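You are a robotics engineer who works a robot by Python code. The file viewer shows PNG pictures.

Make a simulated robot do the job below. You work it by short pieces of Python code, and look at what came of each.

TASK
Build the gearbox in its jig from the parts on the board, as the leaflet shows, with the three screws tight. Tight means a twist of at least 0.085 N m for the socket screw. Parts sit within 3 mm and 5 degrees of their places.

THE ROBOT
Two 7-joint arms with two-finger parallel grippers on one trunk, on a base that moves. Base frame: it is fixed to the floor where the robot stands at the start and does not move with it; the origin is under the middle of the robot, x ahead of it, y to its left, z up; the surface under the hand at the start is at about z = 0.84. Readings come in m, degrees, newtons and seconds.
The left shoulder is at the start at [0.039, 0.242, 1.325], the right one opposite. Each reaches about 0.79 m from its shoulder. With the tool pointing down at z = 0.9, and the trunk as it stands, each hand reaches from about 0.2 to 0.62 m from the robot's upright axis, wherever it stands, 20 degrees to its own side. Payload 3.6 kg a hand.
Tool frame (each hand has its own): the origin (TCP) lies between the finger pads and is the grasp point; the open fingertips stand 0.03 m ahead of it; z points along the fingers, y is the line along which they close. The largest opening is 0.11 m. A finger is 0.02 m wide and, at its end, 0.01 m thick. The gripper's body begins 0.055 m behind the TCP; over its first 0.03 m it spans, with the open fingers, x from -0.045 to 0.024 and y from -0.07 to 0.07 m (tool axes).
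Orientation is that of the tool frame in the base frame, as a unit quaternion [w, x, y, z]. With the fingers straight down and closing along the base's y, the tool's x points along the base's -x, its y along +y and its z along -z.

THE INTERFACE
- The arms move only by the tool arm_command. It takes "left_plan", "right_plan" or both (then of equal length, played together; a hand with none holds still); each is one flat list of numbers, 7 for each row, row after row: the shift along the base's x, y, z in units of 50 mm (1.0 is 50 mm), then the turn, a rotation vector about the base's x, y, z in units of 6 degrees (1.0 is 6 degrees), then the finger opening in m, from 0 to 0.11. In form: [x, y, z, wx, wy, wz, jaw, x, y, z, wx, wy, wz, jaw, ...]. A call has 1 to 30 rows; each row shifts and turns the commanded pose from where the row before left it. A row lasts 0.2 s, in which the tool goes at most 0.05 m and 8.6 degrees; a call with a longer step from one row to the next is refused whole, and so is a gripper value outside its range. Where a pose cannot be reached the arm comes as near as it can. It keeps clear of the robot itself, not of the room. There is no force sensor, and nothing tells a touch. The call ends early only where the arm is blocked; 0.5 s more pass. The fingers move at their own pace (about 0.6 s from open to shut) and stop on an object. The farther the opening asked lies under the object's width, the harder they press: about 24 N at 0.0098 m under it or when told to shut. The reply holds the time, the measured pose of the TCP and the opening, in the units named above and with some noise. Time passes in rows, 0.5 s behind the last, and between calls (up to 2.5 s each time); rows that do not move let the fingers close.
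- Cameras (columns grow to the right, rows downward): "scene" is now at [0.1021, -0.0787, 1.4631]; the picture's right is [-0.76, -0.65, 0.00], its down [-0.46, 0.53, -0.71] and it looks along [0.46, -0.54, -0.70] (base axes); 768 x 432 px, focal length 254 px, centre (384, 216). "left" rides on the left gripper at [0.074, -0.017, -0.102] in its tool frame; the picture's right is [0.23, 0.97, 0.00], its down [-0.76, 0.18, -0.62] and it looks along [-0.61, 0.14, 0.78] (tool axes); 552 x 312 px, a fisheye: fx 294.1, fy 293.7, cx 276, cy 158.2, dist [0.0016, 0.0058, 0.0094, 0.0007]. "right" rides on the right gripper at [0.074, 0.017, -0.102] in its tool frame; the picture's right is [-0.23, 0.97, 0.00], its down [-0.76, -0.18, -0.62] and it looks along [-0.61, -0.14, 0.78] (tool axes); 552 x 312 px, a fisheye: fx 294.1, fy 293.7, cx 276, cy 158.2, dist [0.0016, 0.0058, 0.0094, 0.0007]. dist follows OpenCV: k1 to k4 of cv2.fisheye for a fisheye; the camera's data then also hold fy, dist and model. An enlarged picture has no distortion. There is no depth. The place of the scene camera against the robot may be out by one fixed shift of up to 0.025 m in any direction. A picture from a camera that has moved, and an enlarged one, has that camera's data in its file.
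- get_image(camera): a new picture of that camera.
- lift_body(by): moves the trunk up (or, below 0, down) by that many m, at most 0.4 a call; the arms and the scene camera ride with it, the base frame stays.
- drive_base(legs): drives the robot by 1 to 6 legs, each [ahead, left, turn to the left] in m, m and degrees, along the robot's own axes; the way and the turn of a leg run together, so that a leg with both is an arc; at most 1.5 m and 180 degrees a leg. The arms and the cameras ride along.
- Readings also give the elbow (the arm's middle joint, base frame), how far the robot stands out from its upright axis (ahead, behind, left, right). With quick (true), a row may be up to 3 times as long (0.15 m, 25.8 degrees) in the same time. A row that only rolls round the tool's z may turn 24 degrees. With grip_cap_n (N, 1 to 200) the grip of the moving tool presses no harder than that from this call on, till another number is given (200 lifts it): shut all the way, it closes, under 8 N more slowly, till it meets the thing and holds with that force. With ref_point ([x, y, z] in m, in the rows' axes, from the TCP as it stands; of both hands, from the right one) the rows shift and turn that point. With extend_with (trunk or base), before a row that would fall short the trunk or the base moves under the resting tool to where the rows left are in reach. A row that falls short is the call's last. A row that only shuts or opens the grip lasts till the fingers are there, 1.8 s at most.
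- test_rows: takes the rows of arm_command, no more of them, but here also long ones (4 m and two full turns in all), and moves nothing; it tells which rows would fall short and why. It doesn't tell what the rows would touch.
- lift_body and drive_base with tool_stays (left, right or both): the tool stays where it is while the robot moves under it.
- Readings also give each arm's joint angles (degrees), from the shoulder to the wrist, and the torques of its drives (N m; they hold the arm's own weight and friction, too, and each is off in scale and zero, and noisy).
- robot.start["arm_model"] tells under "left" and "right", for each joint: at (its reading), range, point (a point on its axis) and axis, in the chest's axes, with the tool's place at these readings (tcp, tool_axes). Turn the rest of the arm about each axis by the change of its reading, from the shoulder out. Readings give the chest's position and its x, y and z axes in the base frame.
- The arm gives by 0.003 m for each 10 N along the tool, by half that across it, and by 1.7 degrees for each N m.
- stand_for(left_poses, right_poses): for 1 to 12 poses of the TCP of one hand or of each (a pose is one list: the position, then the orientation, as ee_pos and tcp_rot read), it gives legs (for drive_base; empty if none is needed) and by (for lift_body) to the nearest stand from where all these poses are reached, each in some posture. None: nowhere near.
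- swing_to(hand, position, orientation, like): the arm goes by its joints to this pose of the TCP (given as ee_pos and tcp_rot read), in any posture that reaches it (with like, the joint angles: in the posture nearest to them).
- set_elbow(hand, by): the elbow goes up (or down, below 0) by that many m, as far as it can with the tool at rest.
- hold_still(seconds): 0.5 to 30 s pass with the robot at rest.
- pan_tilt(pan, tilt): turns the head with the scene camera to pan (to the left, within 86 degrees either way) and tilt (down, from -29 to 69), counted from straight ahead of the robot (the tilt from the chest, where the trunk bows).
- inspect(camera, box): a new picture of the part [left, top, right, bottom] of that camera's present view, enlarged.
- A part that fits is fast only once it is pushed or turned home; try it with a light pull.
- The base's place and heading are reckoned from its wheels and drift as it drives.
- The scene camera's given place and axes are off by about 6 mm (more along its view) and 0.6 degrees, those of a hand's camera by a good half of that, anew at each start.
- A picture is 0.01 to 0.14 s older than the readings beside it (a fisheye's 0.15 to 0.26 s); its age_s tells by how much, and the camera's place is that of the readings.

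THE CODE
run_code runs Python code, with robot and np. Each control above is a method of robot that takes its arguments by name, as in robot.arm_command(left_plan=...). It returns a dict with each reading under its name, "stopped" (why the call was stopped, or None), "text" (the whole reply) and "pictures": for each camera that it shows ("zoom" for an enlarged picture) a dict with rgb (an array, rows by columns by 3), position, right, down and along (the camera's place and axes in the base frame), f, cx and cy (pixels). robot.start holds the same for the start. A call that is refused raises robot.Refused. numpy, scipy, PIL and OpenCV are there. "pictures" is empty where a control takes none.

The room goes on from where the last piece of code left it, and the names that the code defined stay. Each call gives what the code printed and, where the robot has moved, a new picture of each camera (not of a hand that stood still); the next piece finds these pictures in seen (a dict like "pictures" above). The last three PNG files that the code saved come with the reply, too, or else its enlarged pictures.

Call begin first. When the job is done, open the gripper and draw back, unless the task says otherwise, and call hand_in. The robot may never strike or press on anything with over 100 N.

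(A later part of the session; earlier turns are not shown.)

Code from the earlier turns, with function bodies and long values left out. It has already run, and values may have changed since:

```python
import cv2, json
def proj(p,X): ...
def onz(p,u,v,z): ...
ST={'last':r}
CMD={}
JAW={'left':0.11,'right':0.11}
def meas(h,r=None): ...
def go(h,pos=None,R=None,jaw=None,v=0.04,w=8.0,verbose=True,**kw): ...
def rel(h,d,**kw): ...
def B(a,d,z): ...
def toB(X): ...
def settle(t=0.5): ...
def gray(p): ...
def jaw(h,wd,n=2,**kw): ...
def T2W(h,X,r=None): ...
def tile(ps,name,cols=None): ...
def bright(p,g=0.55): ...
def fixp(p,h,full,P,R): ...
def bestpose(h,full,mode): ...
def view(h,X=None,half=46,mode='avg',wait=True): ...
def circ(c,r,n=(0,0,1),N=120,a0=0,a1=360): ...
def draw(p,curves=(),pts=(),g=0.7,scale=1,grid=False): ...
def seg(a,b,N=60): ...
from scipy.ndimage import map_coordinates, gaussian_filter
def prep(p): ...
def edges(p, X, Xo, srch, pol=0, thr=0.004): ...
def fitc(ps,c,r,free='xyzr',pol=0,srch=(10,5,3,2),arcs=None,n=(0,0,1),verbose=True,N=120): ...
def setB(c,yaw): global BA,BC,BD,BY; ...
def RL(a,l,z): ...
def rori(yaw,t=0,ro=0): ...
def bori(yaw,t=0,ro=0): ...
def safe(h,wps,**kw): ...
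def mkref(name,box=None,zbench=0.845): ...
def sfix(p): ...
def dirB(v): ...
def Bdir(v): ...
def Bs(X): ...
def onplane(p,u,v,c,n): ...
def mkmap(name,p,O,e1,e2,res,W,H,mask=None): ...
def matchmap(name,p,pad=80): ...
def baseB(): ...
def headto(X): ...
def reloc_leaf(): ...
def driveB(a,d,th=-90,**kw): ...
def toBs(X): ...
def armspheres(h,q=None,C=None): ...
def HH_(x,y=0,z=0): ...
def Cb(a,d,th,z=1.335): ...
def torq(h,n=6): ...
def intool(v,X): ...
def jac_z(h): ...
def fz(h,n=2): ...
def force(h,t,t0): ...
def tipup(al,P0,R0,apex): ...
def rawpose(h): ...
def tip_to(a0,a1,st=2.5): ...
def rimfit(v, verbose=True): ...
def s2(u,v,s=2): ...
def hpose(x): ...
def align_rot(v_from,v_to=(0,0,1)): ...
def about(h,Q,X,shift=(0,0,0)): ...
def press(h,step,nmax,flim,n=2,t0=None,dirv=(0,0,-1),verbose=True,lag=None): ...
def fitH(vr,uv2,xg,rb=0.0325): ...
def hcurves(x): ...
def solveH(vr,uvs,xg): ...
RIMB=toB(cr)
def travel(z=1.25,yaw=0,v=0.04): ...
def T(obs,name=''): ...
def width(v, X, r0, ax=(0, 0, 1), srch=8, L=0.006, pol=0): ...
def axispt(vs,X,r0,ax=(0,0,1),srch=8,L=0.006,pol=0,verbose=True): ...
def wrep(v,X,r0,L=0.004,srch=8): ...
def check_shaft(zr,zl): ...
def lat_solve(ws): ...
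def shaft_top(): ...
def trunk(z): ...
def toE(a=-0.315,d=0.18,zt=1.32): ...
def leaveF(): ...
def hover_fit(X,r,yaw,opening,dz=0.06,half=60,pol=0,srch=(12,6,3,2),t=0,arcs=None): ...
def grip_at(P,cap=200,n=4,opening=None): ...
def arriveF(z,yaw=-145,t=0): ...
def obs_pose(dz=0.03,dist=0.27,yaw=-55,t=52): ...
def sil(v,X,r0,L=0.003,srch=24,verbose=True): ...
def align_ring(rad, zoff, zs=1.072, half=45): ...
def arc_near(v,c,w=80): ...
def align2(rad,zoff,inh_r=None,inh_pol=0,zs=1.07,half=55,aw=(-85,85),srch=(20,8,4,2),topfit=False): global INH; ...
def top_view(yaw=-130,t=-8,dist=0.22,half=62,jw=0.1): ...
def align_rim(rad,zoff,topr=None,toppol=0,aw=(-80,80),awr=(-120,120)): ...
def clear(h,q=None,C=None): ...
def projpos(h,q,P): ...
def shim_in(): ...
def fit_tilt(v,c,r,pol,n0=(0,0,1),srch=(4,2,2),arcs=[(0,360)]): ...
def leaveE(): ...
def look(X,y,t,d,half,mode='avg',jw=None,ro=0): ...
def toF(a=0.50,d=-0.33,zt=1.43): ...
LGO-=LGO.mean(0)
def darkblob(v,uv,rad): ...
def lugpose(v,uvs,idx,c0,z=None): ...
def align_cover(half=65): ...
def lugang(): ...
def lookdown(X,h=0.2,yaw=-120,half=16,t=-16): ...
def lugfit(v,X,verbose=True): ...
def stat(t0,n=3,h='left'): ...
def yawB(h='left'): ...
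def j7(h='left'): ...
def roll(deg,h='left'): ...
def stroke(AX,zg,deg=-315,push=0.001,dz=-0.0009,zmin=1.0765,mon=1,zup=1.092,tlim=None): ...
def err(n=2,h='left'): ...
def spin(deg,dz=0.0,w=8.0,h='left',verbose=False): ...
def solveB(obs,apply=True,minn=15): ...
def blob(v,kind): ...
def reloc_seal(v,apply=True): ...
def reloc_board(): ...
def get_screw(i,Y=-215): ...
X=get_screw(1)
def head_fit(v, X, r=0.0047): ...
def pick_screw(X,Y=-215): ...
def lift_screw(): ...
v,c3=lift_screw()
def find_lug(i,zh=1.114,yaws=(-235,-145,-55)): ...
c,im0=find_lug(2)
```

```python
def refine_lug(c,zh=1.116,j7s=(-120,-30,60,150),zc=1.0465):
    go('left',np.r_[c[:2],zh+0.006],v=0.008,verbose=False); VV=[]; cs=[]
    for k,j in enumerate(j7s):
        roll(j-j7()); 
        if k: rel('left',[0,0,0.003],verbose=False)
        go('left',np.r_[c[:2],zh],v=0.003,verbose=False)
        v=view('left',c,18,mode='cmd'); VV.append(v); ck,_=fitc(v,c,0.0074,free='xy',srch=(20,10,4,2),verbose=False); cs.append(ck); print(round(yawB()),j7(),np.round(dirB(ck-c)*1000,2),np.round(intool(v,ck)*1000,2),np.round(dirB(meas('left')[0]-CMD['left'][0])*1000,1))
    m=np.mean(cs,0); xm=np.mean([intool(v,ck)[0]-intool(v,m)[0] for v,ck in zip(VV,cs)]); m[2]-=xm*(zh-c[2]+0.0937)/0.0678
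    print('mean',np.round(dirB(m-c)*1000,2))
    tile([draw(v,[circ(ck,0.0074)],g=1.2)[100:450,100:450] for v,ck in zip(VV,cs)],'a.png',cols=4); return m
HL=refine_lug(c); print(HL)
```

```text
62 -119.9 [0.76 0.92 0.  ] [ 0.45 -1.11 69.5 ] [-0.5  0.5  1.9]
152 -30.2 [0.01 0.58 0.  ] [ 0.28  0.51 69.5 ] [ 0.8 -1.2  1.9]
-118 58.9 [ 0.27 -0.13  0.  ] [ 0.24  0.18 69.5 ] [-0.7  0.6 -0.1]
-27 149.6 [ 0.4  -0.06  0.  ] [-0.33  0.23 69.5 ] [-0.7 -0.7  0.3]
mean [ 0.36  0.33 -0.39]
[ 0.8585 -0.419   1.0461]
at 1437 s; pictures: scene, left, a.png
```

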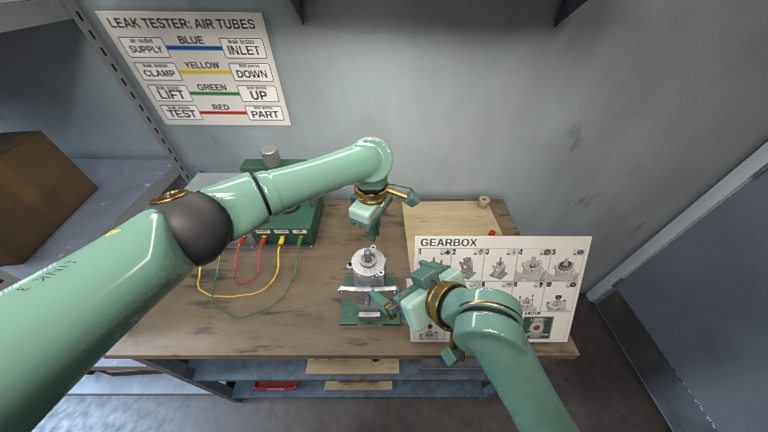

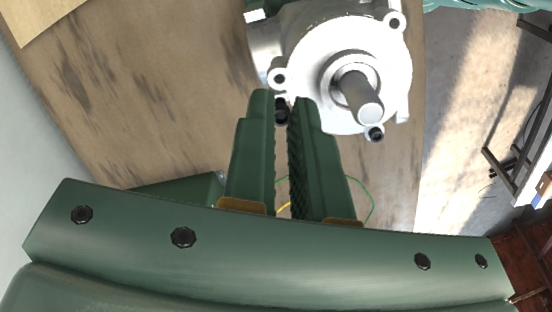

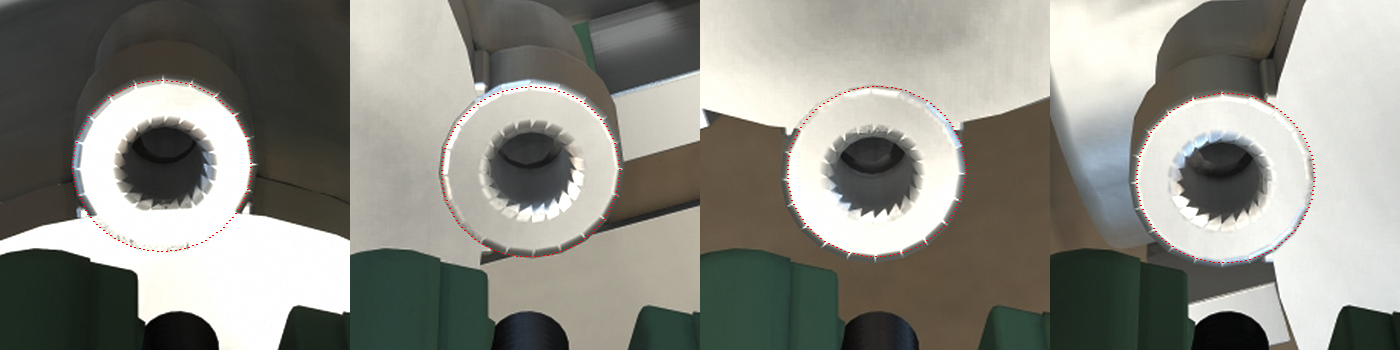

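```python
def insert_screw(HL):
    go('left',np.r_[HL[:2],1.104],v=0.004,verbose=False); go('left',np.r_[HL[:2],HL[2]+0.0455],v=0.003)
    vr=view('right',HL+[0,0,0.004],12); ims=[draw(vr,[],g=0.7)]
    rel('left',[0,0,-0.001],verbose=False); t0=torq('left',4)
    hit=press('left',0.002,3,4,t0=t0)
    if not hit: press('left',0.001,8,4,t0=t0)
    vr=view('right',HL+[0,0,0.004],12); ims.append(draw(vr,[],g=0.7)); tile(ims,'a.png'); return t0
t0=insert_screw(HL)
```

```text
left t=1439.7 pos=[ 0.8592 -0.4189  1.0922] err_mm=[0.7 0.1 0.6] rot_err=[ 0.17 -0.19  0.02] grip=0.0087 q=[69.7, 5.8, -80.5, 58.7, 100.4, -102.9, 146.9] stop=None
1.0886 err [ 0.2 -0.1  1.1] F [ 0.2 -1.4  0.9]
1.0866 err [-0.  -0.4 -0.3] F [ 0.6 -1.3  1.1]
1.0846 err [ 0.3 -0.5  1. ] F [ 0.2 -1.1  0.2]
1.0836 err [-0.6 -1.   0.6] F [ 2.4 -3.9  2.6]
1.0826 err [-0.3 -1.4  0.8] F [-0.2  0.3  0.1]
1.0816 err [-0.3 -1.   1.3] F [-1.1  2.8 -1.5]
1.0806 err [-0.2  0.1  1. ] F [ 2.4 -3.6  2.4]
1.0796 err [ 0.7 -0.2  1.2] F [-0.4  2.  -2.1]
1.0786 err [ 0.8 -0.1  2.1] F [ 0.8 -0.8  1.9]
1.0776 err [ 0.8 -0.1  3.1] F [ 0.5 -0.9  5.3]
at 1459 s; pictures: scene, left, a.png
```

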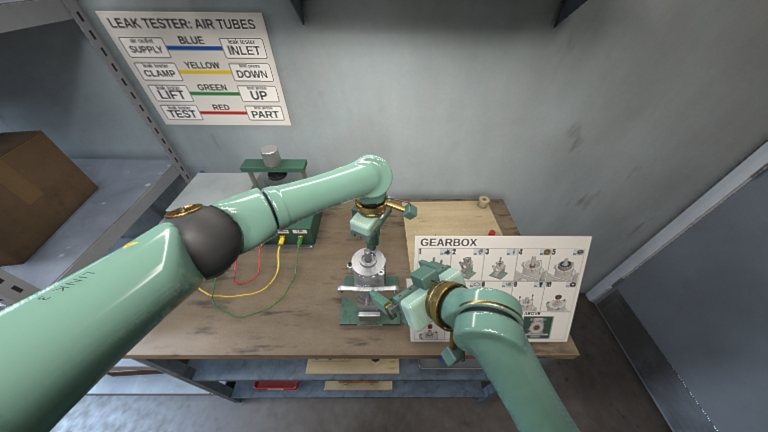

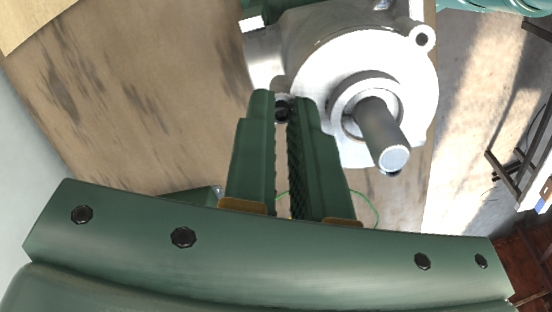

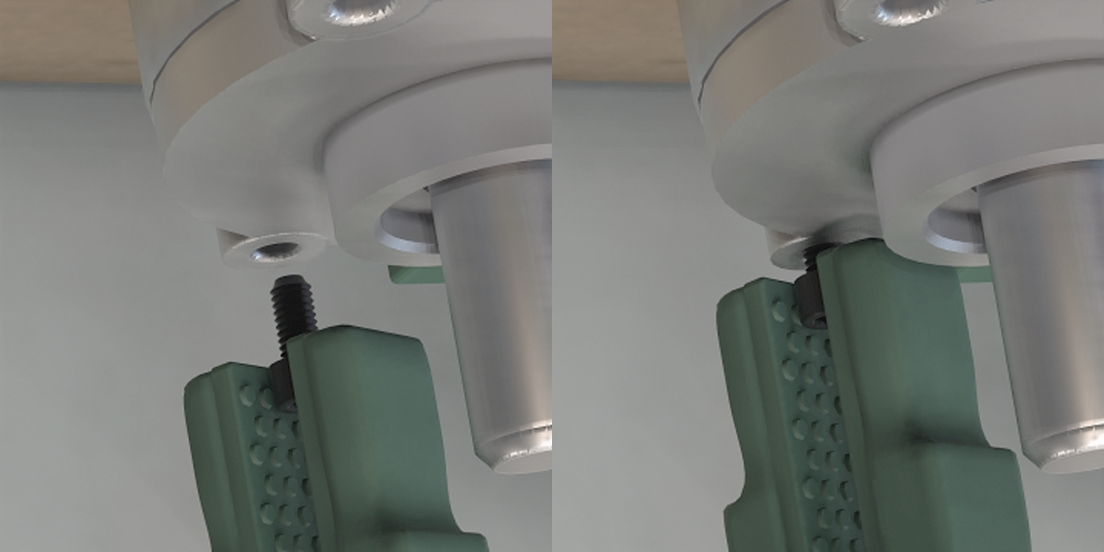

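```python
def first_stroke(HL,t0):
    d=-158-j7()
    for k in range(3): spin(d/3,-0.0003); stat(t0,3)
    rel('left',[0,0,0.0015],verbose=False); jaw('left',0.018,3); go('left',np.r_[HL[:2],HL[2]+0.046],v=0.005,verbose=False)
def side(HL):
    vr=view('right',HL+[0,0,0.004],12); return cv2.resize(draw(vr,[],g=0.7)[150:380,170:400],None,fx=1.4,fy=1.4,interpolation=cv2.INTER_CUBIC)
first_stroke(HL,t0); ims=[side(HL)]
for k,dzg in enumerate((0.0338,0.033,0.0322)):
    stroke(HL,HL[2]+dzg,push=0.001 if k==0 else 0,mon=1,zmin=HL[2]+0.0308,zup=HL[2]+0.046); ims.append(side(HL))
tile(ims,'a.png')
```

```text
zcmd 1.0773 zmeas 1.0795 e [-1.5 -0.1  2.2] F [-0.9  3.6  2.8] j7 45.1 t7 0.087 sd 0.038 grip 0.0084
zcmd 1.0770 zmeas 1.0785 e [-0.4  0.   1.5] F [-5.7  6.1 -1.8] j7 -56.4 t7 0.083 sd 0.012 grip 0.0083
zcmd 1.0767 zmeas 1.0791 e [-0.2 -0.7  2.4] F [-1.6  6.2  0.6] j7 -157.1 t7 0.020 sd 0.024 grip 0.0083
zcmd 1.0789 zmeas 1.0812 e [-1.2  0.3  2.3] F [ 1.7 -3.   3. ] j7 155.0 t7 0.073 sd 0.025 grip 0.0088
zcmd 1.0780 zmeas 1.0796 e [-0.3  0.4  1.6] F [-4.1 10.7 -3.4] j7 -159.2 t7 0.103 sd 0.047 grip 0.0086
zcmd 1.0791 zmeas 1.0797 e [0.1 0.3 0.6] F [ 0.3 -0.4  1.1] j7 154.4 t7 0.077 sd 0.039 grip 0.0088
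zcmd 1.0782 zmeas 1.0787 e [0.6 0.2 0.5] F [ -4.7  13.1 -12. ] j7 -159.2 t7 0.110 sd 0.017 grip 0.0086
zcmd 1.0783 zmeas 1.0790 e [-1.1  0.3  0.7] F [ 0.2 -0.3 -1.3] j7 154.2 t7 0.070 sd 0.000 grip 0.0086
zcmd 1.0774 zmeas 1.0783 e [-0.9  0.3  0.9] F [ -6.5  11.1 -10.6] j7 -159.2 t7 0.085 sd 0.023 grip 0.0083
at 1543 s; pictures: scene, left, a.png
```

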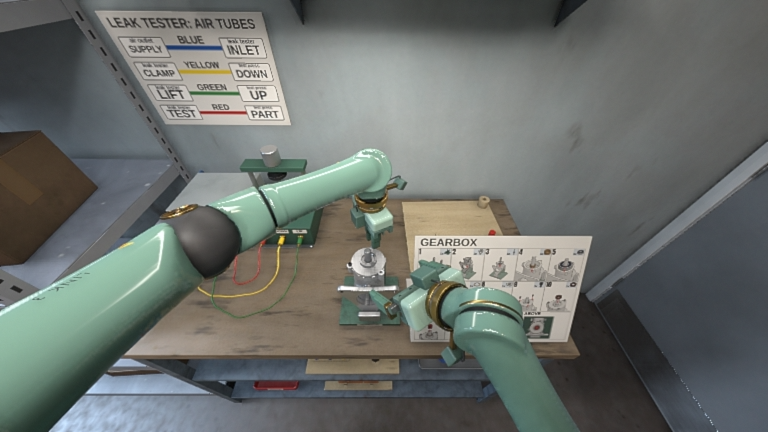

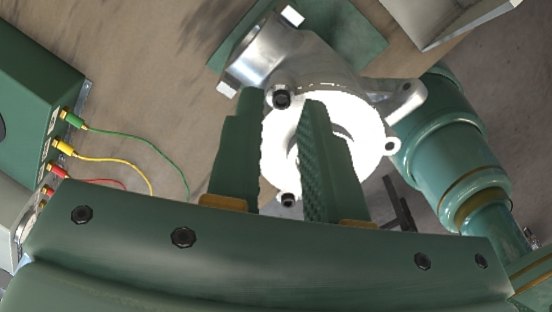

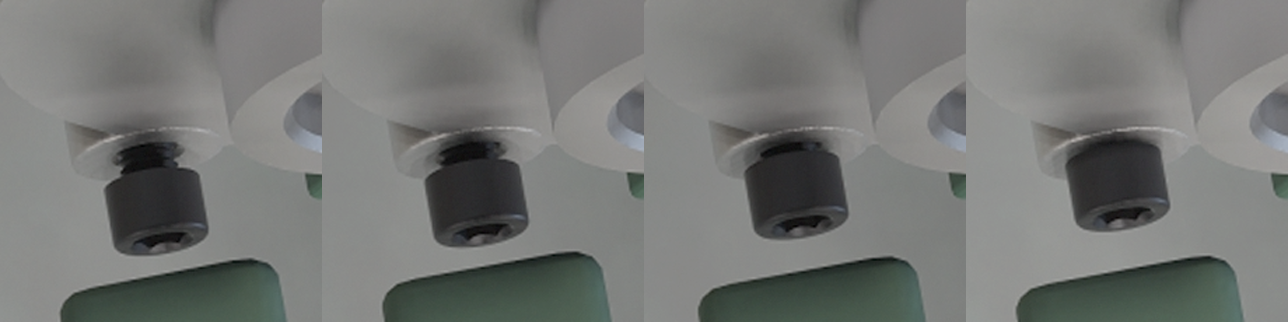

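```python
rel('left',[0,0,0.05],v=0.02,verbose=False); roll(40-j7()); print(yawB(),err())
ok=leaveF() and toE(); print(ok, baseB())
if ok:
    JAW['left']=0.11; jaw('left',0.11,2); v=reloc_board(); print(ST['last']['left_joint angles'],clear('left'))
    X=get_screw(0)
```

```text
-139.60000000000008 (array([-0.9,  1.3,  0.7]), array([-0.15,  0.21, -0.11]))
reloc n 559 shift mm [0.6 9.1] yaw 0.34 med px 0.71
base in bench [ -0.1023  -0.4609 -89.8741]
True [ -0.3141   0.1765 -90.2741]
seal off [ 3.9 -2.1  0. ]
[24.0, 110.2, -43.7, 107.2, 133.0, -95.7, 32.1] {'leaf': 0.172, 'il': 0, 'wall': 0.09, 'iw': 20, 'elbow': array([0.22, 0.21, 1.41]), 'shelf': 0.158}
[  68.  115. -117.  104.  101.  -45. -126.] 1.3146068657851588e-05 {'leaf': 0.048, 'il': 18, 'wall': 0.249, 'iw': 30, 'elbow': array([0.22, 0.12, 1.35]), 'shelf': 0.232}
[  66.  106. -125.   97.  100.  -33. -128.] 1.3131267412404798e-05 {'leaf': 0.031, 'il': 17, 'wall': 0.249, 'iw': 30, 'elbow': array([0.23, 0.16, 1.33]), 'shelf': 0.232}
at 1577 s; pictures: scene, right, left, 2362_zoom.png, 2373_zoom.png
```

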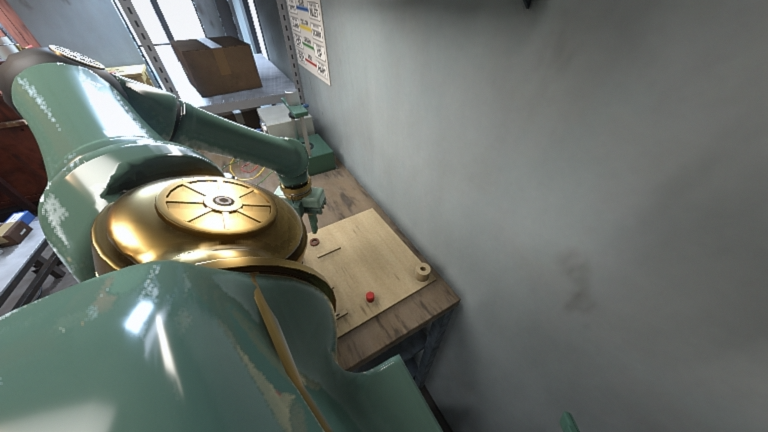

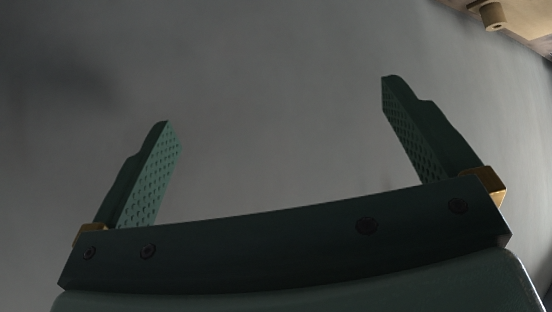

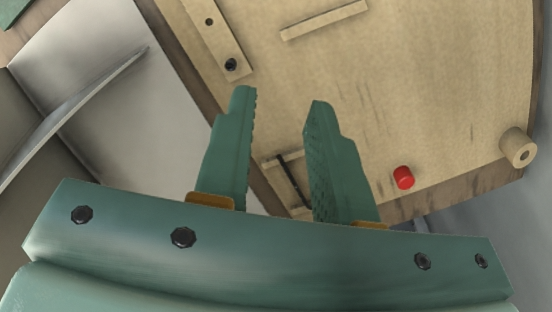

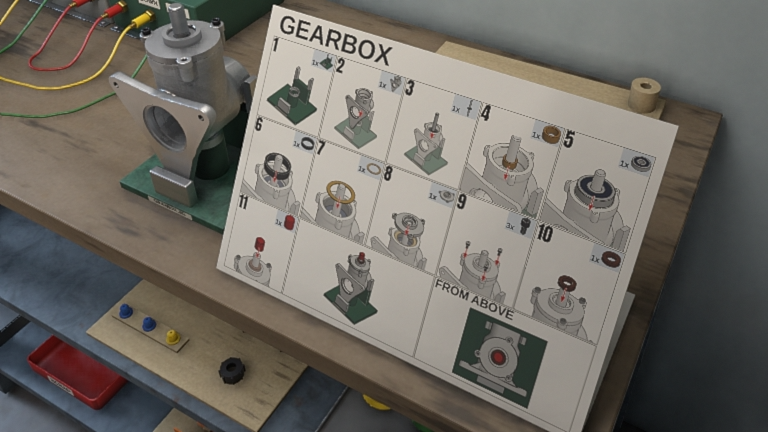

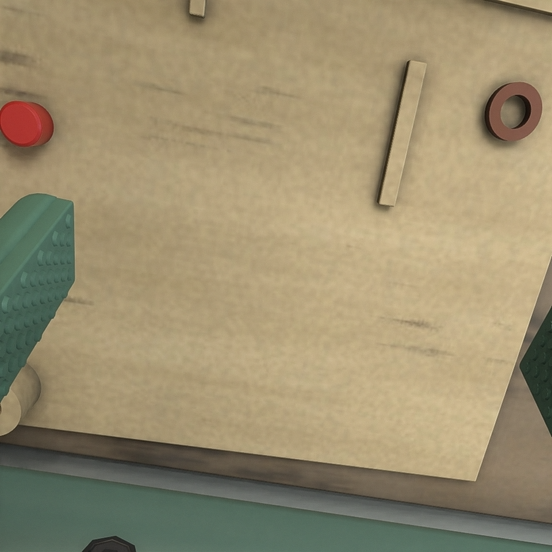

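```python
c3,va,vb=pick_screw(X)
```

```text
circle [ 0.6035 -0.4546  0.8665] dia mm 9.4 med px [0.31] n [112]
shift [ 0.2 -0.2  0. ] {'leaf': 0.041, 'il': 17, 'wall': 0.249, 'iw': 30, 'elbow': array([0.22, 0.12, 1.34]), 'shelf': 0.234}
left t=1582.7 pos=[ 0.6013 -0.455   0.8895] err_mm=[-2.2 -0.3 -1. ] rot_err=[-0.15 -0.06 -0.02] grip=0.0256 q=[70.3, 106.9, -127.2, 97.6, 98.8, -35.4, -127.2] stop=None
{'leaf': 0.029, 'il': 17, 'wall': 0.248, 'iw': 30, 'elbow': array([0.23, 0.15, 1.33]), 'shelf': 0.234}
circle [ 0.6041 -0.4537  0.8665] dia mm 9.4 med px [0.72] n [83]
in tool [-0.37 -1.08 24.  ]
at 1583 s; pictures: scene, left, a.png
```

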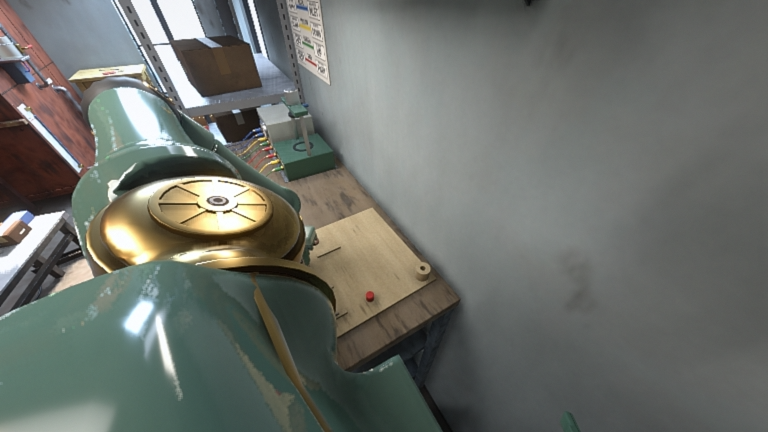

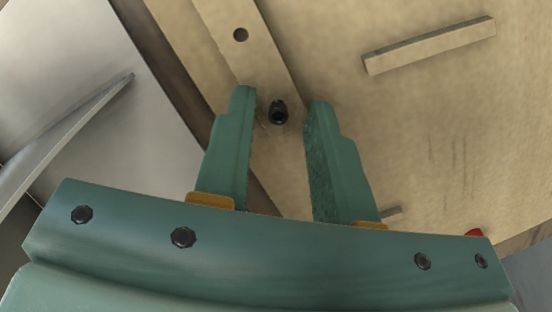

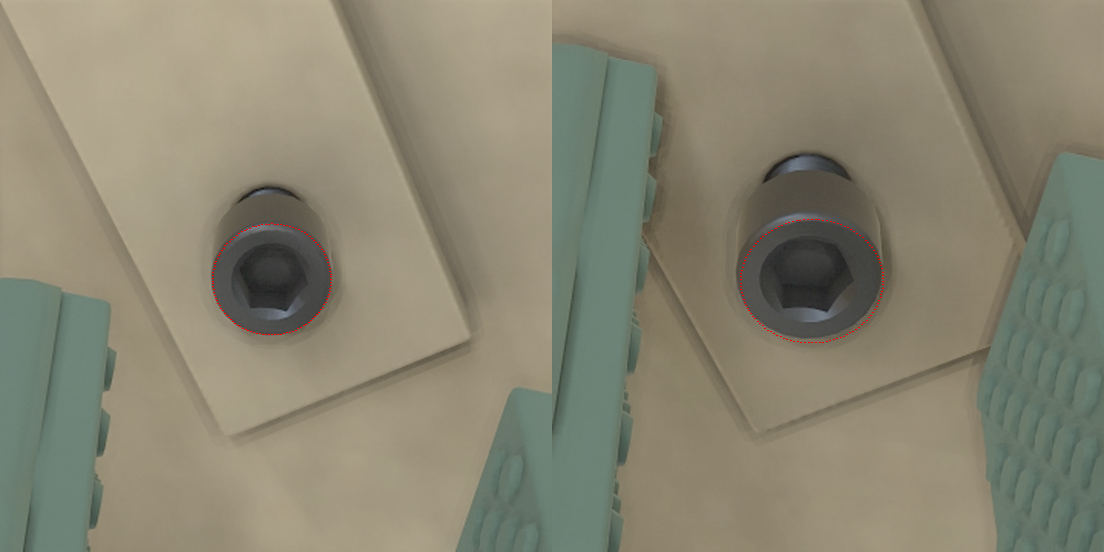

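```python
P=CMD['left'][0]+CMD['left'][1].apply([0.0002,-0.0012,0])+[0,0,0.0012]
go('left',P+[0,0,0.005],v=0.004,verbose=False); go('left',P,v=0.003)
X=P-[0,0,0.024]; v_=view('left',X,22,mode='cmd'); c3,r3=fitc(v_,X,0.0047,free='xy',srch=(16,8,3,2)); print('in tool',np.round(intool(v_,c3)*1000,2)); fitc(v_,c3,0.0047,free='xyr',srch=(3,2))
tile([draw(v_,[circ(c3,0.0047)],g=0.55)],'a.png')
```

```text
left t=1584.8 pos=[ 0.6041 -0.4541  0.8913] err_mm=[-0.4 -0.1 -0.4] rot_err=[-0.15 -0.06 -0.02] grip=0.0256 q=[70.1, 107.2, -126.9, 97.8, 98.9, -35.6, -127.4] stop=None
circle [ 0.6051 -0.4543  0.8677] dia mm 9.4 med px [0.29] n [110]
in tool [ 0.55 -0.24 24.  ]
circle [ 0.6051 -0.4543  0.8677] dia mm 9.45 med px [0.27] n [117]
at 1585 s; pictures: scene, a.png
```

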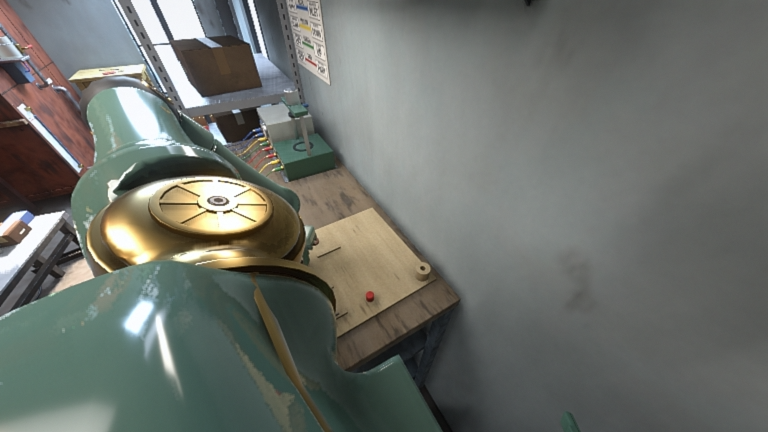

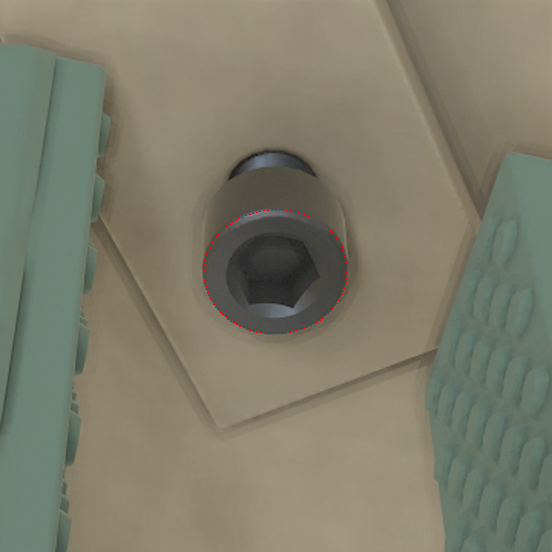

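```python
v,c3=lift_screw(); im0=draw(v,[circ(c3,0.0047)],g=0.55)
if 0.007<ST['last']['left_grip_width']<0.011:
    ok=leaveE() and toF(); print(ok,baseB(),ST['last']['left_grip_width'])
    if ok:
        r=obs_pose(0.01,dist=0.33,t=55); print(r is not None, ST['last']['right_joint angles']); print(np.round(toBs(armspheres('right')[-6:,:3]),3), np.round(toB(T2W('right',[0,0.06,0.03])),3),np.round(toB(T2W('right',[0,-0.06,0.03])),3))
        RIM=B(*RIMB); arriveF(1.15,yaw=-145)
        vr=view('right',T2W('left',[0,0,0.033]),16); P,R=meas('left')
        tile([im0,draw(vr,[seg(P+R.apply([0,0,0.024]),P+R.apply([0,0,0.042]))],g=0.5)],'a.png')
```

```text
grip 0.0091
circle [ 0.6049 -0.4543  0.9237] dia mm 9.4 med px [0.6] n [73]
[ 0.48 -0.15 24.  ]
reloc n 497 shift mm [-9.8  1.5] yaw -0.26 med px 0.39
base in bench [  0.4712  -0.4388 -90.1091]
reloc n 416 shift mm [ 4.1 -3.4] yaw -0.07 med px 0.13
base in bench [  0.4968  -0.3259 -89.9431]
True [  0.4968  -0.3259 -89.9431] 0.0091
True [-13.7, 16.6, -30.9, 139.4, 25.4, -74.2, 23.4]
[[ 0.434 -0.093  1.177]
 [ 0.352 -0.036  1.177]
 [ 0.4   -0.055  1.193]
 [ 0.361 -0.14   1.123]
 [ 0.476 -0.042  1.131]
 [ 0.386  0.021  1.131]] [ 0.493 -0.024  1.115] [0.394 0.045 1.114]
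left t=1622.9 pos=[ 0.8788 -0.3843  1.1479] err_mm=[ 0.4  0.4 -2.1] rot_err=[0.07 0.25 0.01] grip=0.0091 q=[60.1, 9.8, -60.2, 79.6, 103.0, -131.9, 50.2] stop=None
at 1623 s; pictures: scene, right, left, a.png
```

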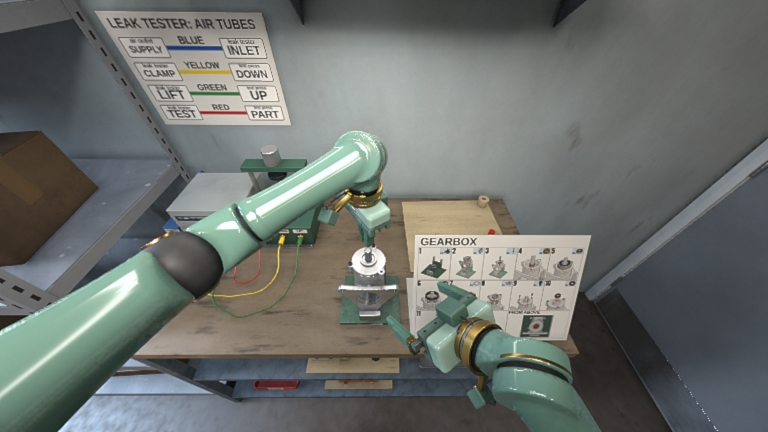

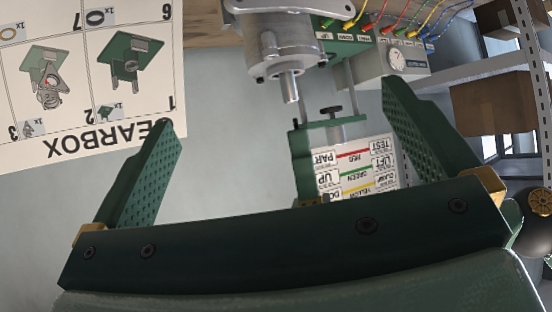

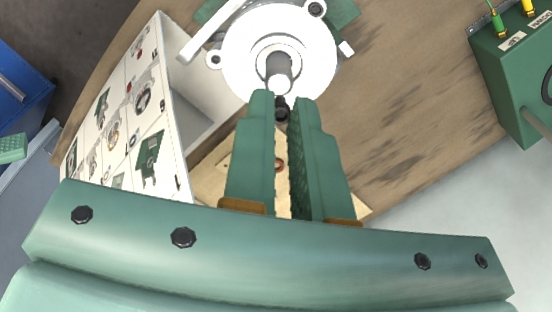

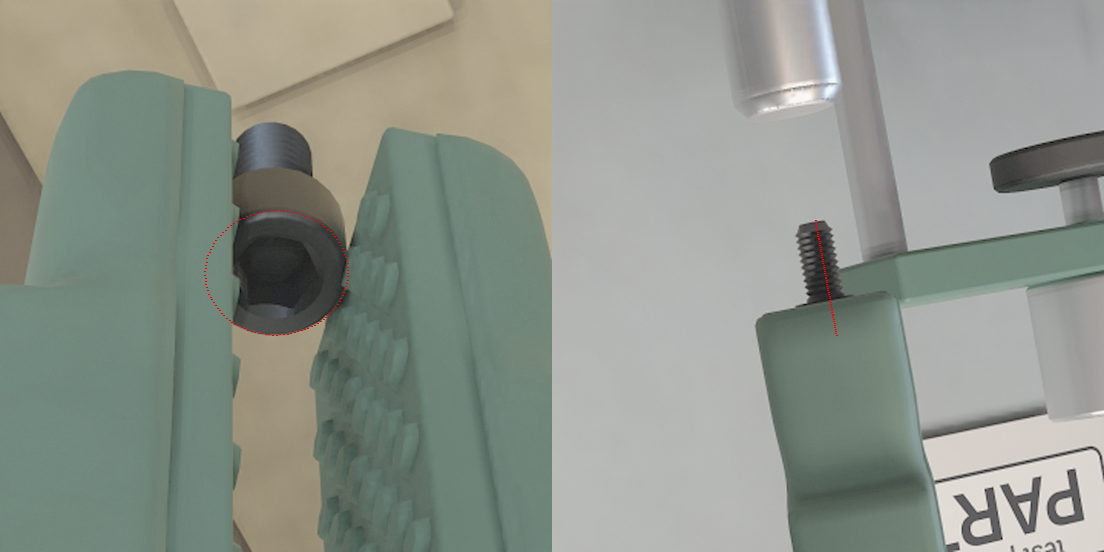

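```python
e=err(4); print(e); CMD['left'][0][2]+=e[0][2]*1e-3-0.0008
c,im0=find_lug(0); print(clear('left'))
HL=refine_lug(c); print(HL,clear('left'))
```

```text
(array([-0.6, -0.2, -1.7]), array([ 0.16, -0.2 ,  0.01]))
circle [ 0.8565 -0.3456  1.0465] dia mm 14.8 med px [0.43] n [95]
first [ 0.5 -1.5  0. ]
{'leaf': 0.097, 'il': 34, 'wall': 0.416, 'iw': 30, 'elbow': array([ 0.75, -0.03,  1.27]), 'shelf': 0.292}
41 -119.0 [ 0.49 -1.35  0.  ] [-1.25  0.7  69.5 ] [-0.5  1.1  2.9]
130 -30.7 [-0.01  1.61  0.  ] [ 1.24  1.03 69.5 ] [-0.6  0.3  3.2]
-140 59.0 [-0.41 -0.02  0.  ] [-0.3  -0.28 69.5 ] [-0.9  0.6  3.2]
-49 148.6 [-2.    0.34  0.  ] [ 1.06 -1.73 69.5 ] [-0.2  0.4  2.4]
mean [-0.48  0.15 -0.44]
[ 0.856  -0.3456  1.0461] {'leaf': 0.031, 'il': 35, 'wall': 0.426, 'iw': 31, 'elbow': array([ 0.76, -0.03,  1.28]), 'shelf': 0.307}
at 1641 s; pictures: scene, left, a.png
```

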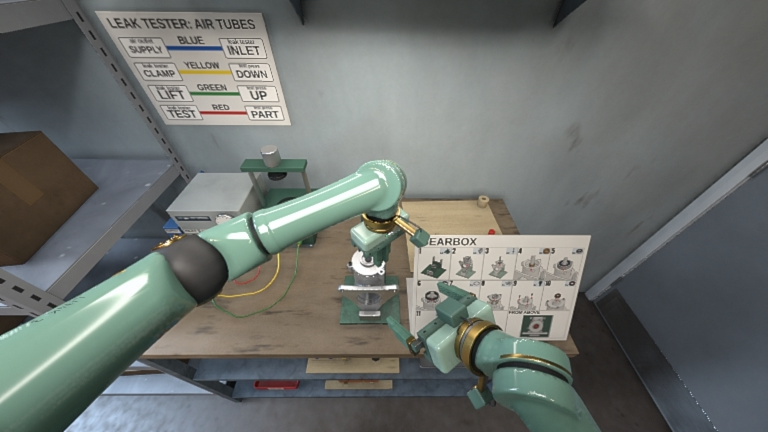

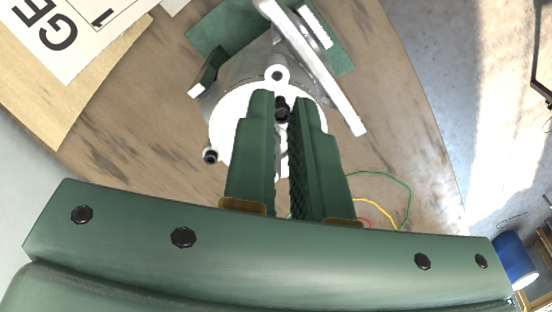

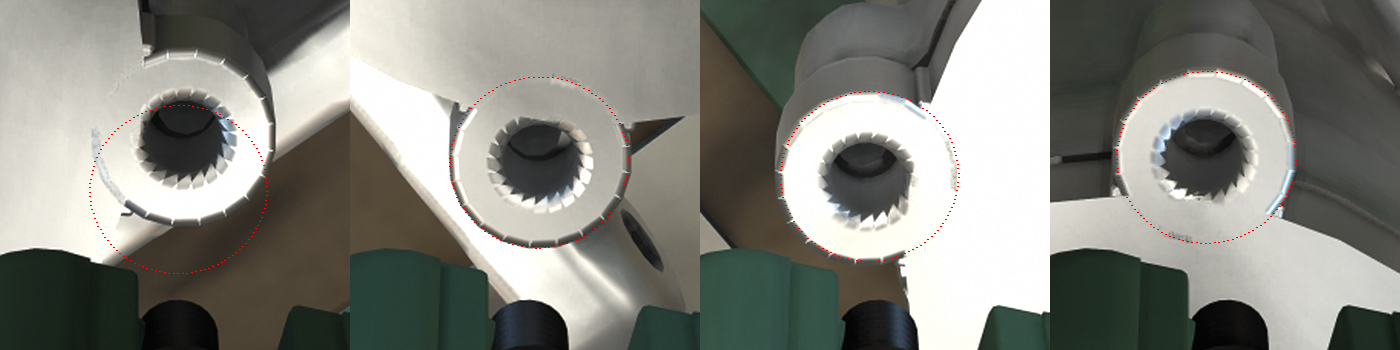

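```python
d=np.mean([bori(y).apply([x_,y_,0]) for y,x_,y_ in [(41,3.2,1.45),(130,1.24,1.03),(-140,-0.3,-0.28),(-49,1.06,-1.73)]],0)*1e-3
print(np.round(dirB(d)*1000,2))
CMD['left'][0][2]+=0.0025
c_=c+d; c_[2]=1.046
HL=refine_lug(c_); print(HL,clear('left'))
```

```text
[-1.44  0.73  0.  ]
42 -118.0 [-0.25  0.22  0.  ] [ 0.34  0.   70.  ] [-0.4  0.5  0.1]
130 -31.3 [-0.41  0.    0.  ] [-0.26  0.31 70.  ] [-1.4  1.   0.4]
-138 59.6 [-0.43  0.68  0.  ] [-0.77  0.22 70.  ] [ 0.6  0.6 -0.3]
-48 149.3 [0.02 0.14 0.  ] [-0.11 -0.08 70.  ] [-0.5  1.5 -0.9]
mean [-0.27  0.26  0.5 ]
[ 0.8545 -0.3461  1.0465] {'leaf': 0.028, 'il': 35, 'wall': 0.425, 'iw': 31, 'elbow': array([ 0.75, -0.03,  1.27]), 'shelf': 0.308}
at 1656 s; pictures: scene, a.png
```

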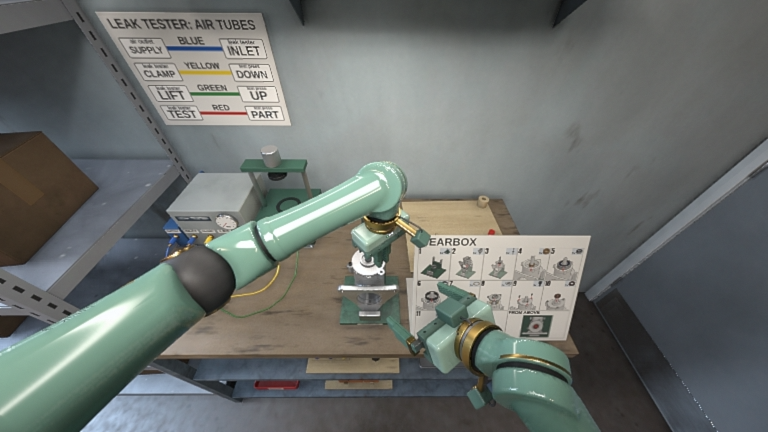

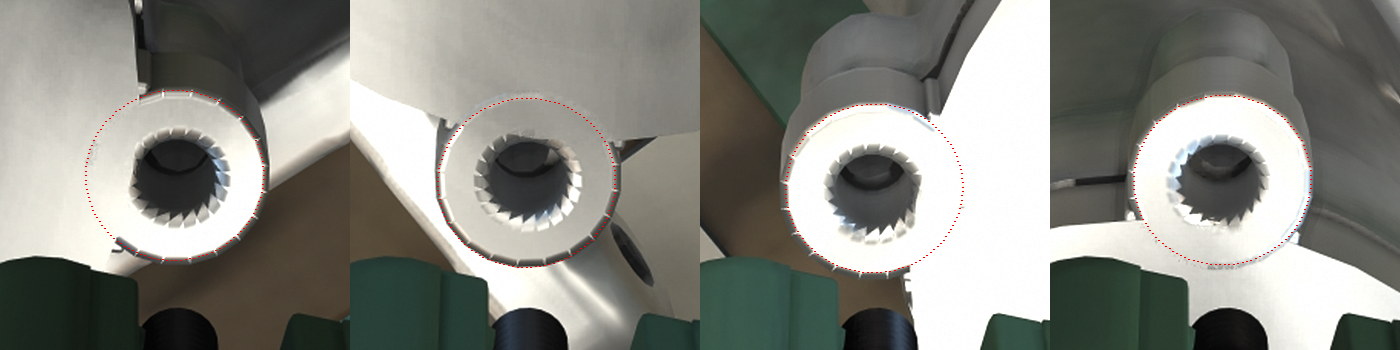

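```python
t0=insert_screw(HL)
```

```text
left t=1658.1 pos=[ 0.8538 -0.346   1.0926] err_mm=[-0.7  0.1  0.6] rot_err=[-0.12 -0.2  -0.33] grip=0.009 q=[53.8, 6.4, -63.7, 79.3, 92.7, -124.9, 145.8] stop=None
1.089 err [0.2 1.4 0.2] F [ 0.2 -0.8 -0.1]
1.087 err [-0.6  0.3 -0.5] F [-1.2  2.4 -2.2]
1.085 err [-1.2 -0.2 -1. ] F [-0.2  1.1 -0.6]
1.084 err [ 0.3  0.4 -0.2] F [-0.4  1.4 -1.3]
1.083 err [0.2 0.6 0.4] F [ 0.  -0.  -0.3]
1.082 err [-0.2  0.8 -1.3] F [-0.  -1.7 -1.8]
1.081 err [-0.2  0.8 -0.3] F [ 1.6 -2.   1.6]
1.08 err [-0.3  0.8  0.7] F [-0.1  0.4  2.1]
1.079 err [-0.3  0.8  1.7] F [-0.9  0.7  3.5]
1.078 err [-0.4  0.7  2.7] F [-0.3  0.3  5.9]
at 1676 s; pictures: scene, left, a.png
```

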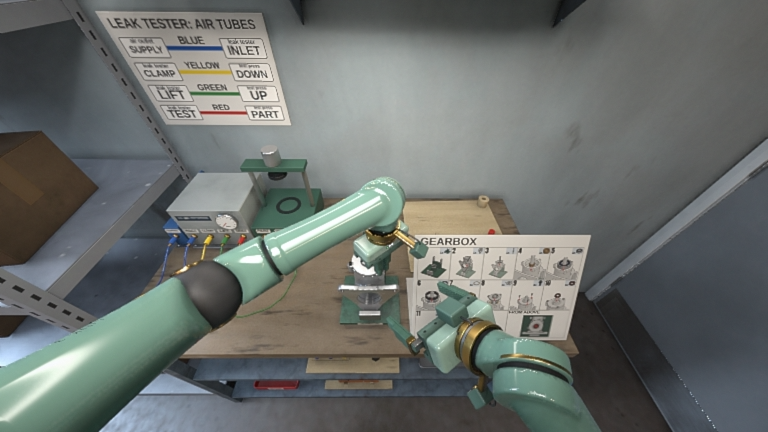

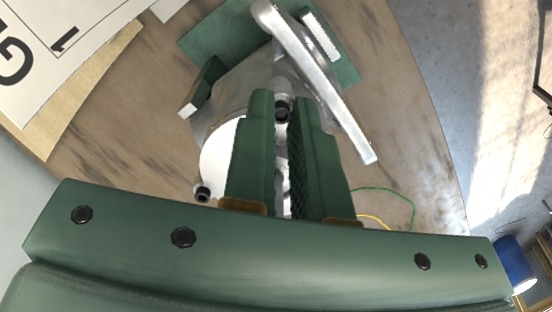

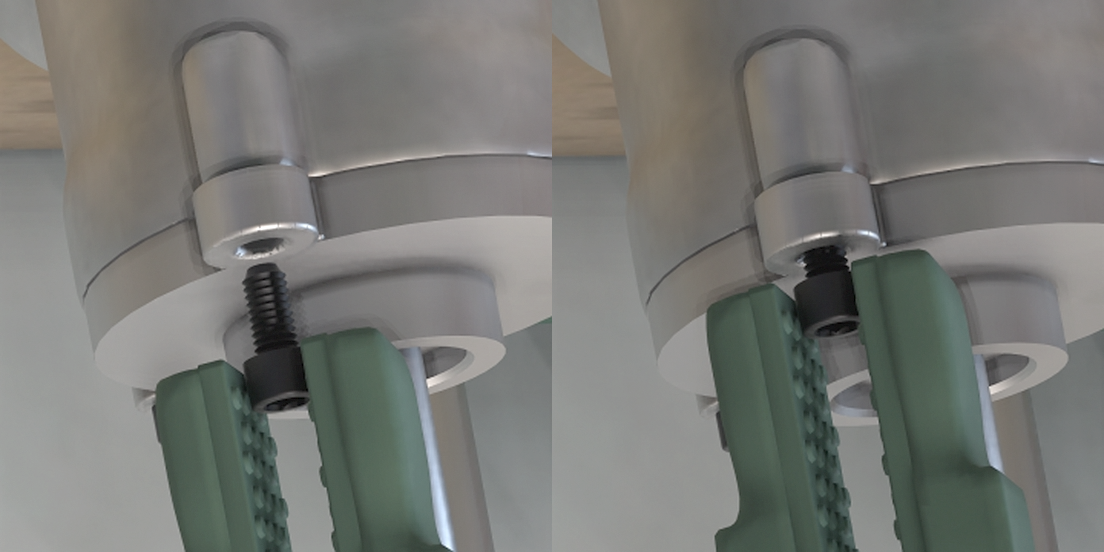

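```python
HL0=HL.copy()
first_stroke(HL,t0); ims=[side(HL)]
for k,dzg in enumerate((0.0338,0.033,0.0322)):
    stroke(HL,HL[2]+dzg,push=0.001 if k==0 else 0,mon=1,zmin=HL[2]+0.0308,zup=HL[2]+0.046); ims.append(side(HL))
tile(ims,'a.png')
```

```text
zcmd 1.0777 zmeas 1.0802 e [-0.4  0.9  2.5] F [-0.3  0.7  5.7] j7 43.0 t7 0.080 sd 0.029 grip 0.009
zcmd 1.0774 zmeas 1.0799 e [-0.4 -0.   2.5] F [0.2 0.4 6.2] j7 -58.0 t7 0.117 sd 0.024 grip 0.0086
zcmd 1.0771 zmeas 1.0795 e [-0.3  0.   2.4] F [-0.5  1.6  5.5] j7 -158.3 t7 0.080 sd 0.008 grip 0.0086
zcmd 1.0793 zmeas 1.0813 e [ 0.5 -0.4  2. ] F [1.  0.1 2.5] j7 155.6 t7 0.080 sd 0.016 grip 0.0087
zcmd 1.0784 zmeas 1.0808 e [ 0.4 -0.8  2.4] F [2.9 1.1 0.3] j7 -159.5 t7 0.085 sd 0.038 grip 0.0084
zcmd 1.0795 zmeas 1.0802 e [-0.5  0.6  0.7] F [ 1.7 -2.1  2.3] j7 155.5 t7 0.090 sd 0.028 grip 0.009
zcmd 1.0786 zmeas 1.0780 e [-1.   0.9 -0.6] F [ 0.4  0.8 -2.4] j7 -158.7 t7 0.108 sd 0.015 grip 0.0085
zcmd 1.0787 zmeas 1.0774 e [ 0.1 -1.1 -1.3] F [-0.   1.   0.5] j7 153.9 t7 0.123 sd 0.042 grip 0.009
zcmd 1.0778 zmeas 1.0769 e [-0.1 -0.8 -0.9] F [-2.5  4.6 -6.7] j7 -160.0 t7 0.110 sd 0.032 grip 0.0088
at 1761 s; pictures: scene, left, a.png
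```

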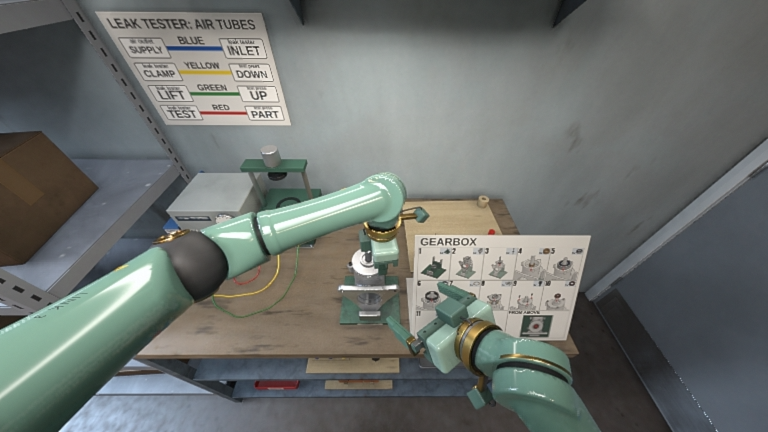

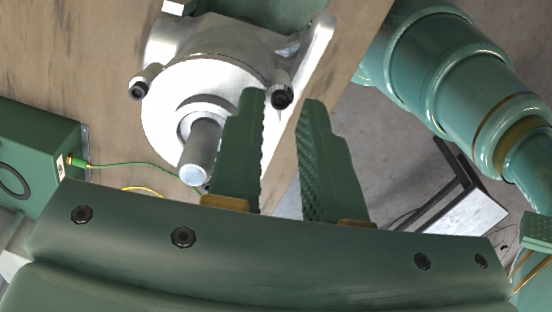

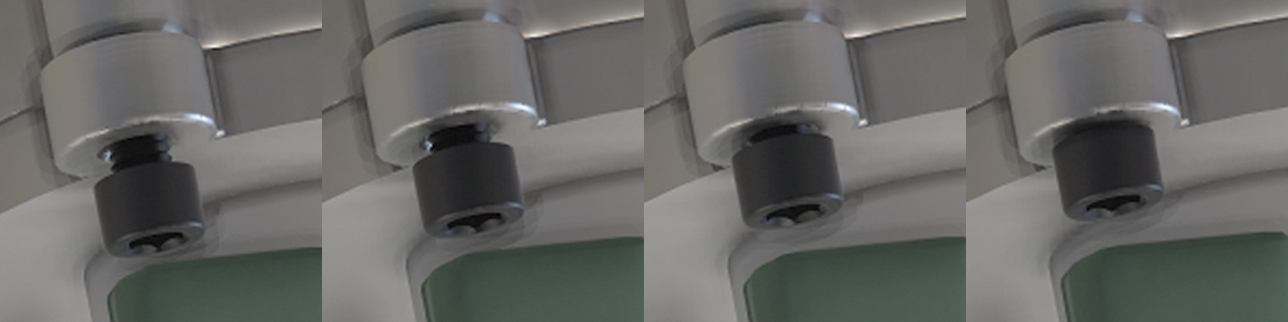

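```python
def t7(n=8,h='left'):
    A=[settle(0.5)[h+'_joint torques'][6] for _ in range(n)]; return float(np.mean(A))
def seat_stroke(AX,zg,step=24,tl=0.12,n=8,fast=0,after=0):
    roll(158-j7()); zup=AX[2]+0.046
    go('left',np.r_[AX[:2],zup],v=0.003,verbose=False); go('left',np.r_[AX[:2],zg],v=0.003,verbose=False,jaw=0.018)
    jaw('left',0.0,3,grip_cap_n=200); print('z',meas('left')[0][2],'grip',ST['last']['left_grip_width']); spin(-8); b=t7(12); out=[]; hit=0
    if fast: spin(-fast)
    while j7()-step>-162:
        spin(-step); t=b-t7(n); out.append((round(j7()),round(t,3)))
        if t>tl or hit: hit+=1
        if hit>after or ST['fail']: break
    print('base',round(b,3),out,'grip',ST['last']['left_grip_width']); return hit
def let_go(AX):
    jaw('left',0.018,3); go('left',np.r_[AX[:2],AX[2]+0.046],v=0.005,verbose=False)
hit=seat_stroke(HL,HL[2]+0.0318); print(hit)
tile([side(HL)],'a.png')
```

```text
z 1.0777 grip 0.0088
base 0.068 [(122, -0.017), (98, -0.02), (74, 0.021), (50, 0.021), (26, -0.019), (2, -0.01), (-21, 0.021), (-45, 0.008), (-69, 0.01), (-93, 0.003), (-117, 0.013), (-141, 0.004)] grip 0.0086
0
at 1834 s; pictures: scene, left, a.png
```

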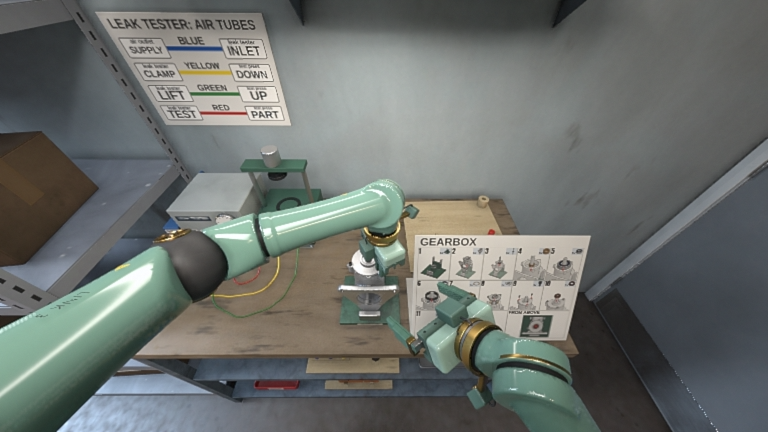

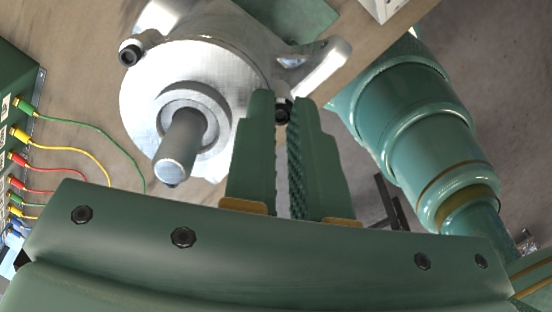

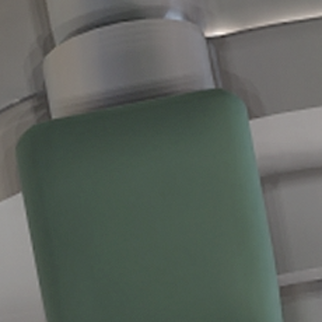

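```python
let_go(HL); im1=side(HL)
hit=seat_stroke(HL,HL[2]+0.0313,step=20,tl=0.05,after=2); print(hit)
tile([im1,side(HL)],'a.png')
```

```text
z 1.0774 grip 0.0087
base 0.044 [(125, -0.027), (106, -0.062), (86, 0.028), (66, 0.005), (46, -0.032), (27, -0.016), (7, -0.023), (-14, 0.0), (-33, -0.036), (-53, -0.023), (-73, -0.03), (-92, -0.023), (-112, -0.02), (-132, -0.022), (-152, 0.012)] grip 0.0085
0
at 1926 s; pictures: scene, left, a.png
```

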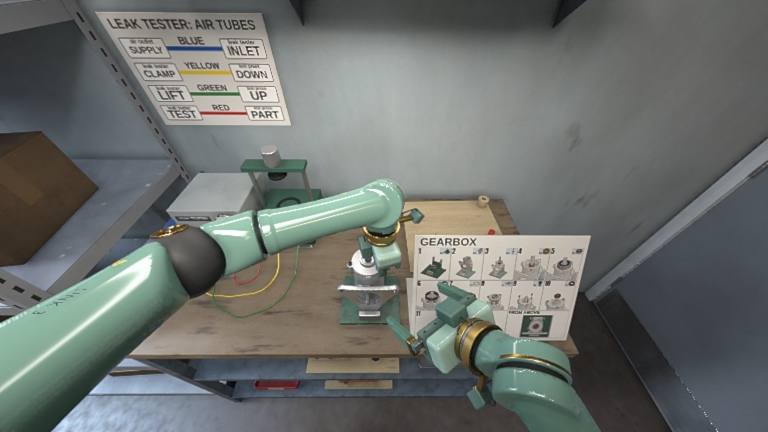

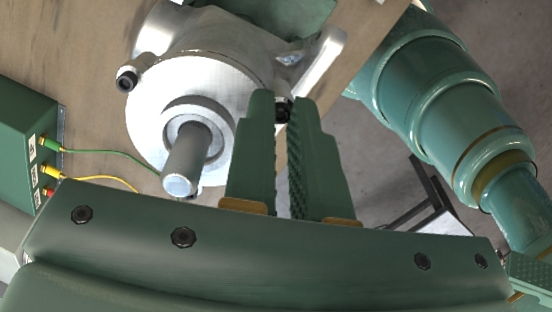

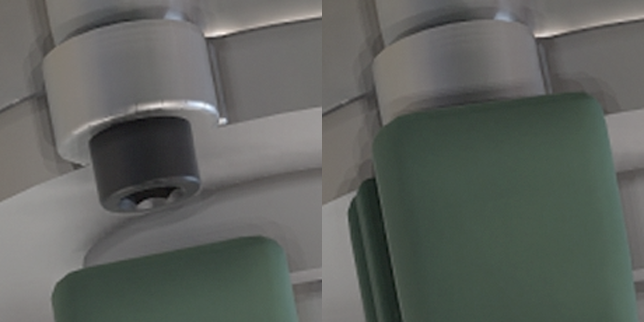

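```python
def headpic(half=12):
    return view('left',CMD['left'][0]-[0,0,0.025],half,mode='cmd')
a=headpic(); spin(-8); b=headpic(); print(j7())
let_go(HL); im=side(HL); c_=view('left',HL+[0,0,0.006],12,mode='cmd')
tile([bright(a,0.5)[100:450,100:450],bright(b,0.5)[100:450,100:450],bright(c_,0.5)[100:450,100:450],im],'a.png')
```

```text
-159.8
at 1930 s; pictures: scene, left, a.png
```

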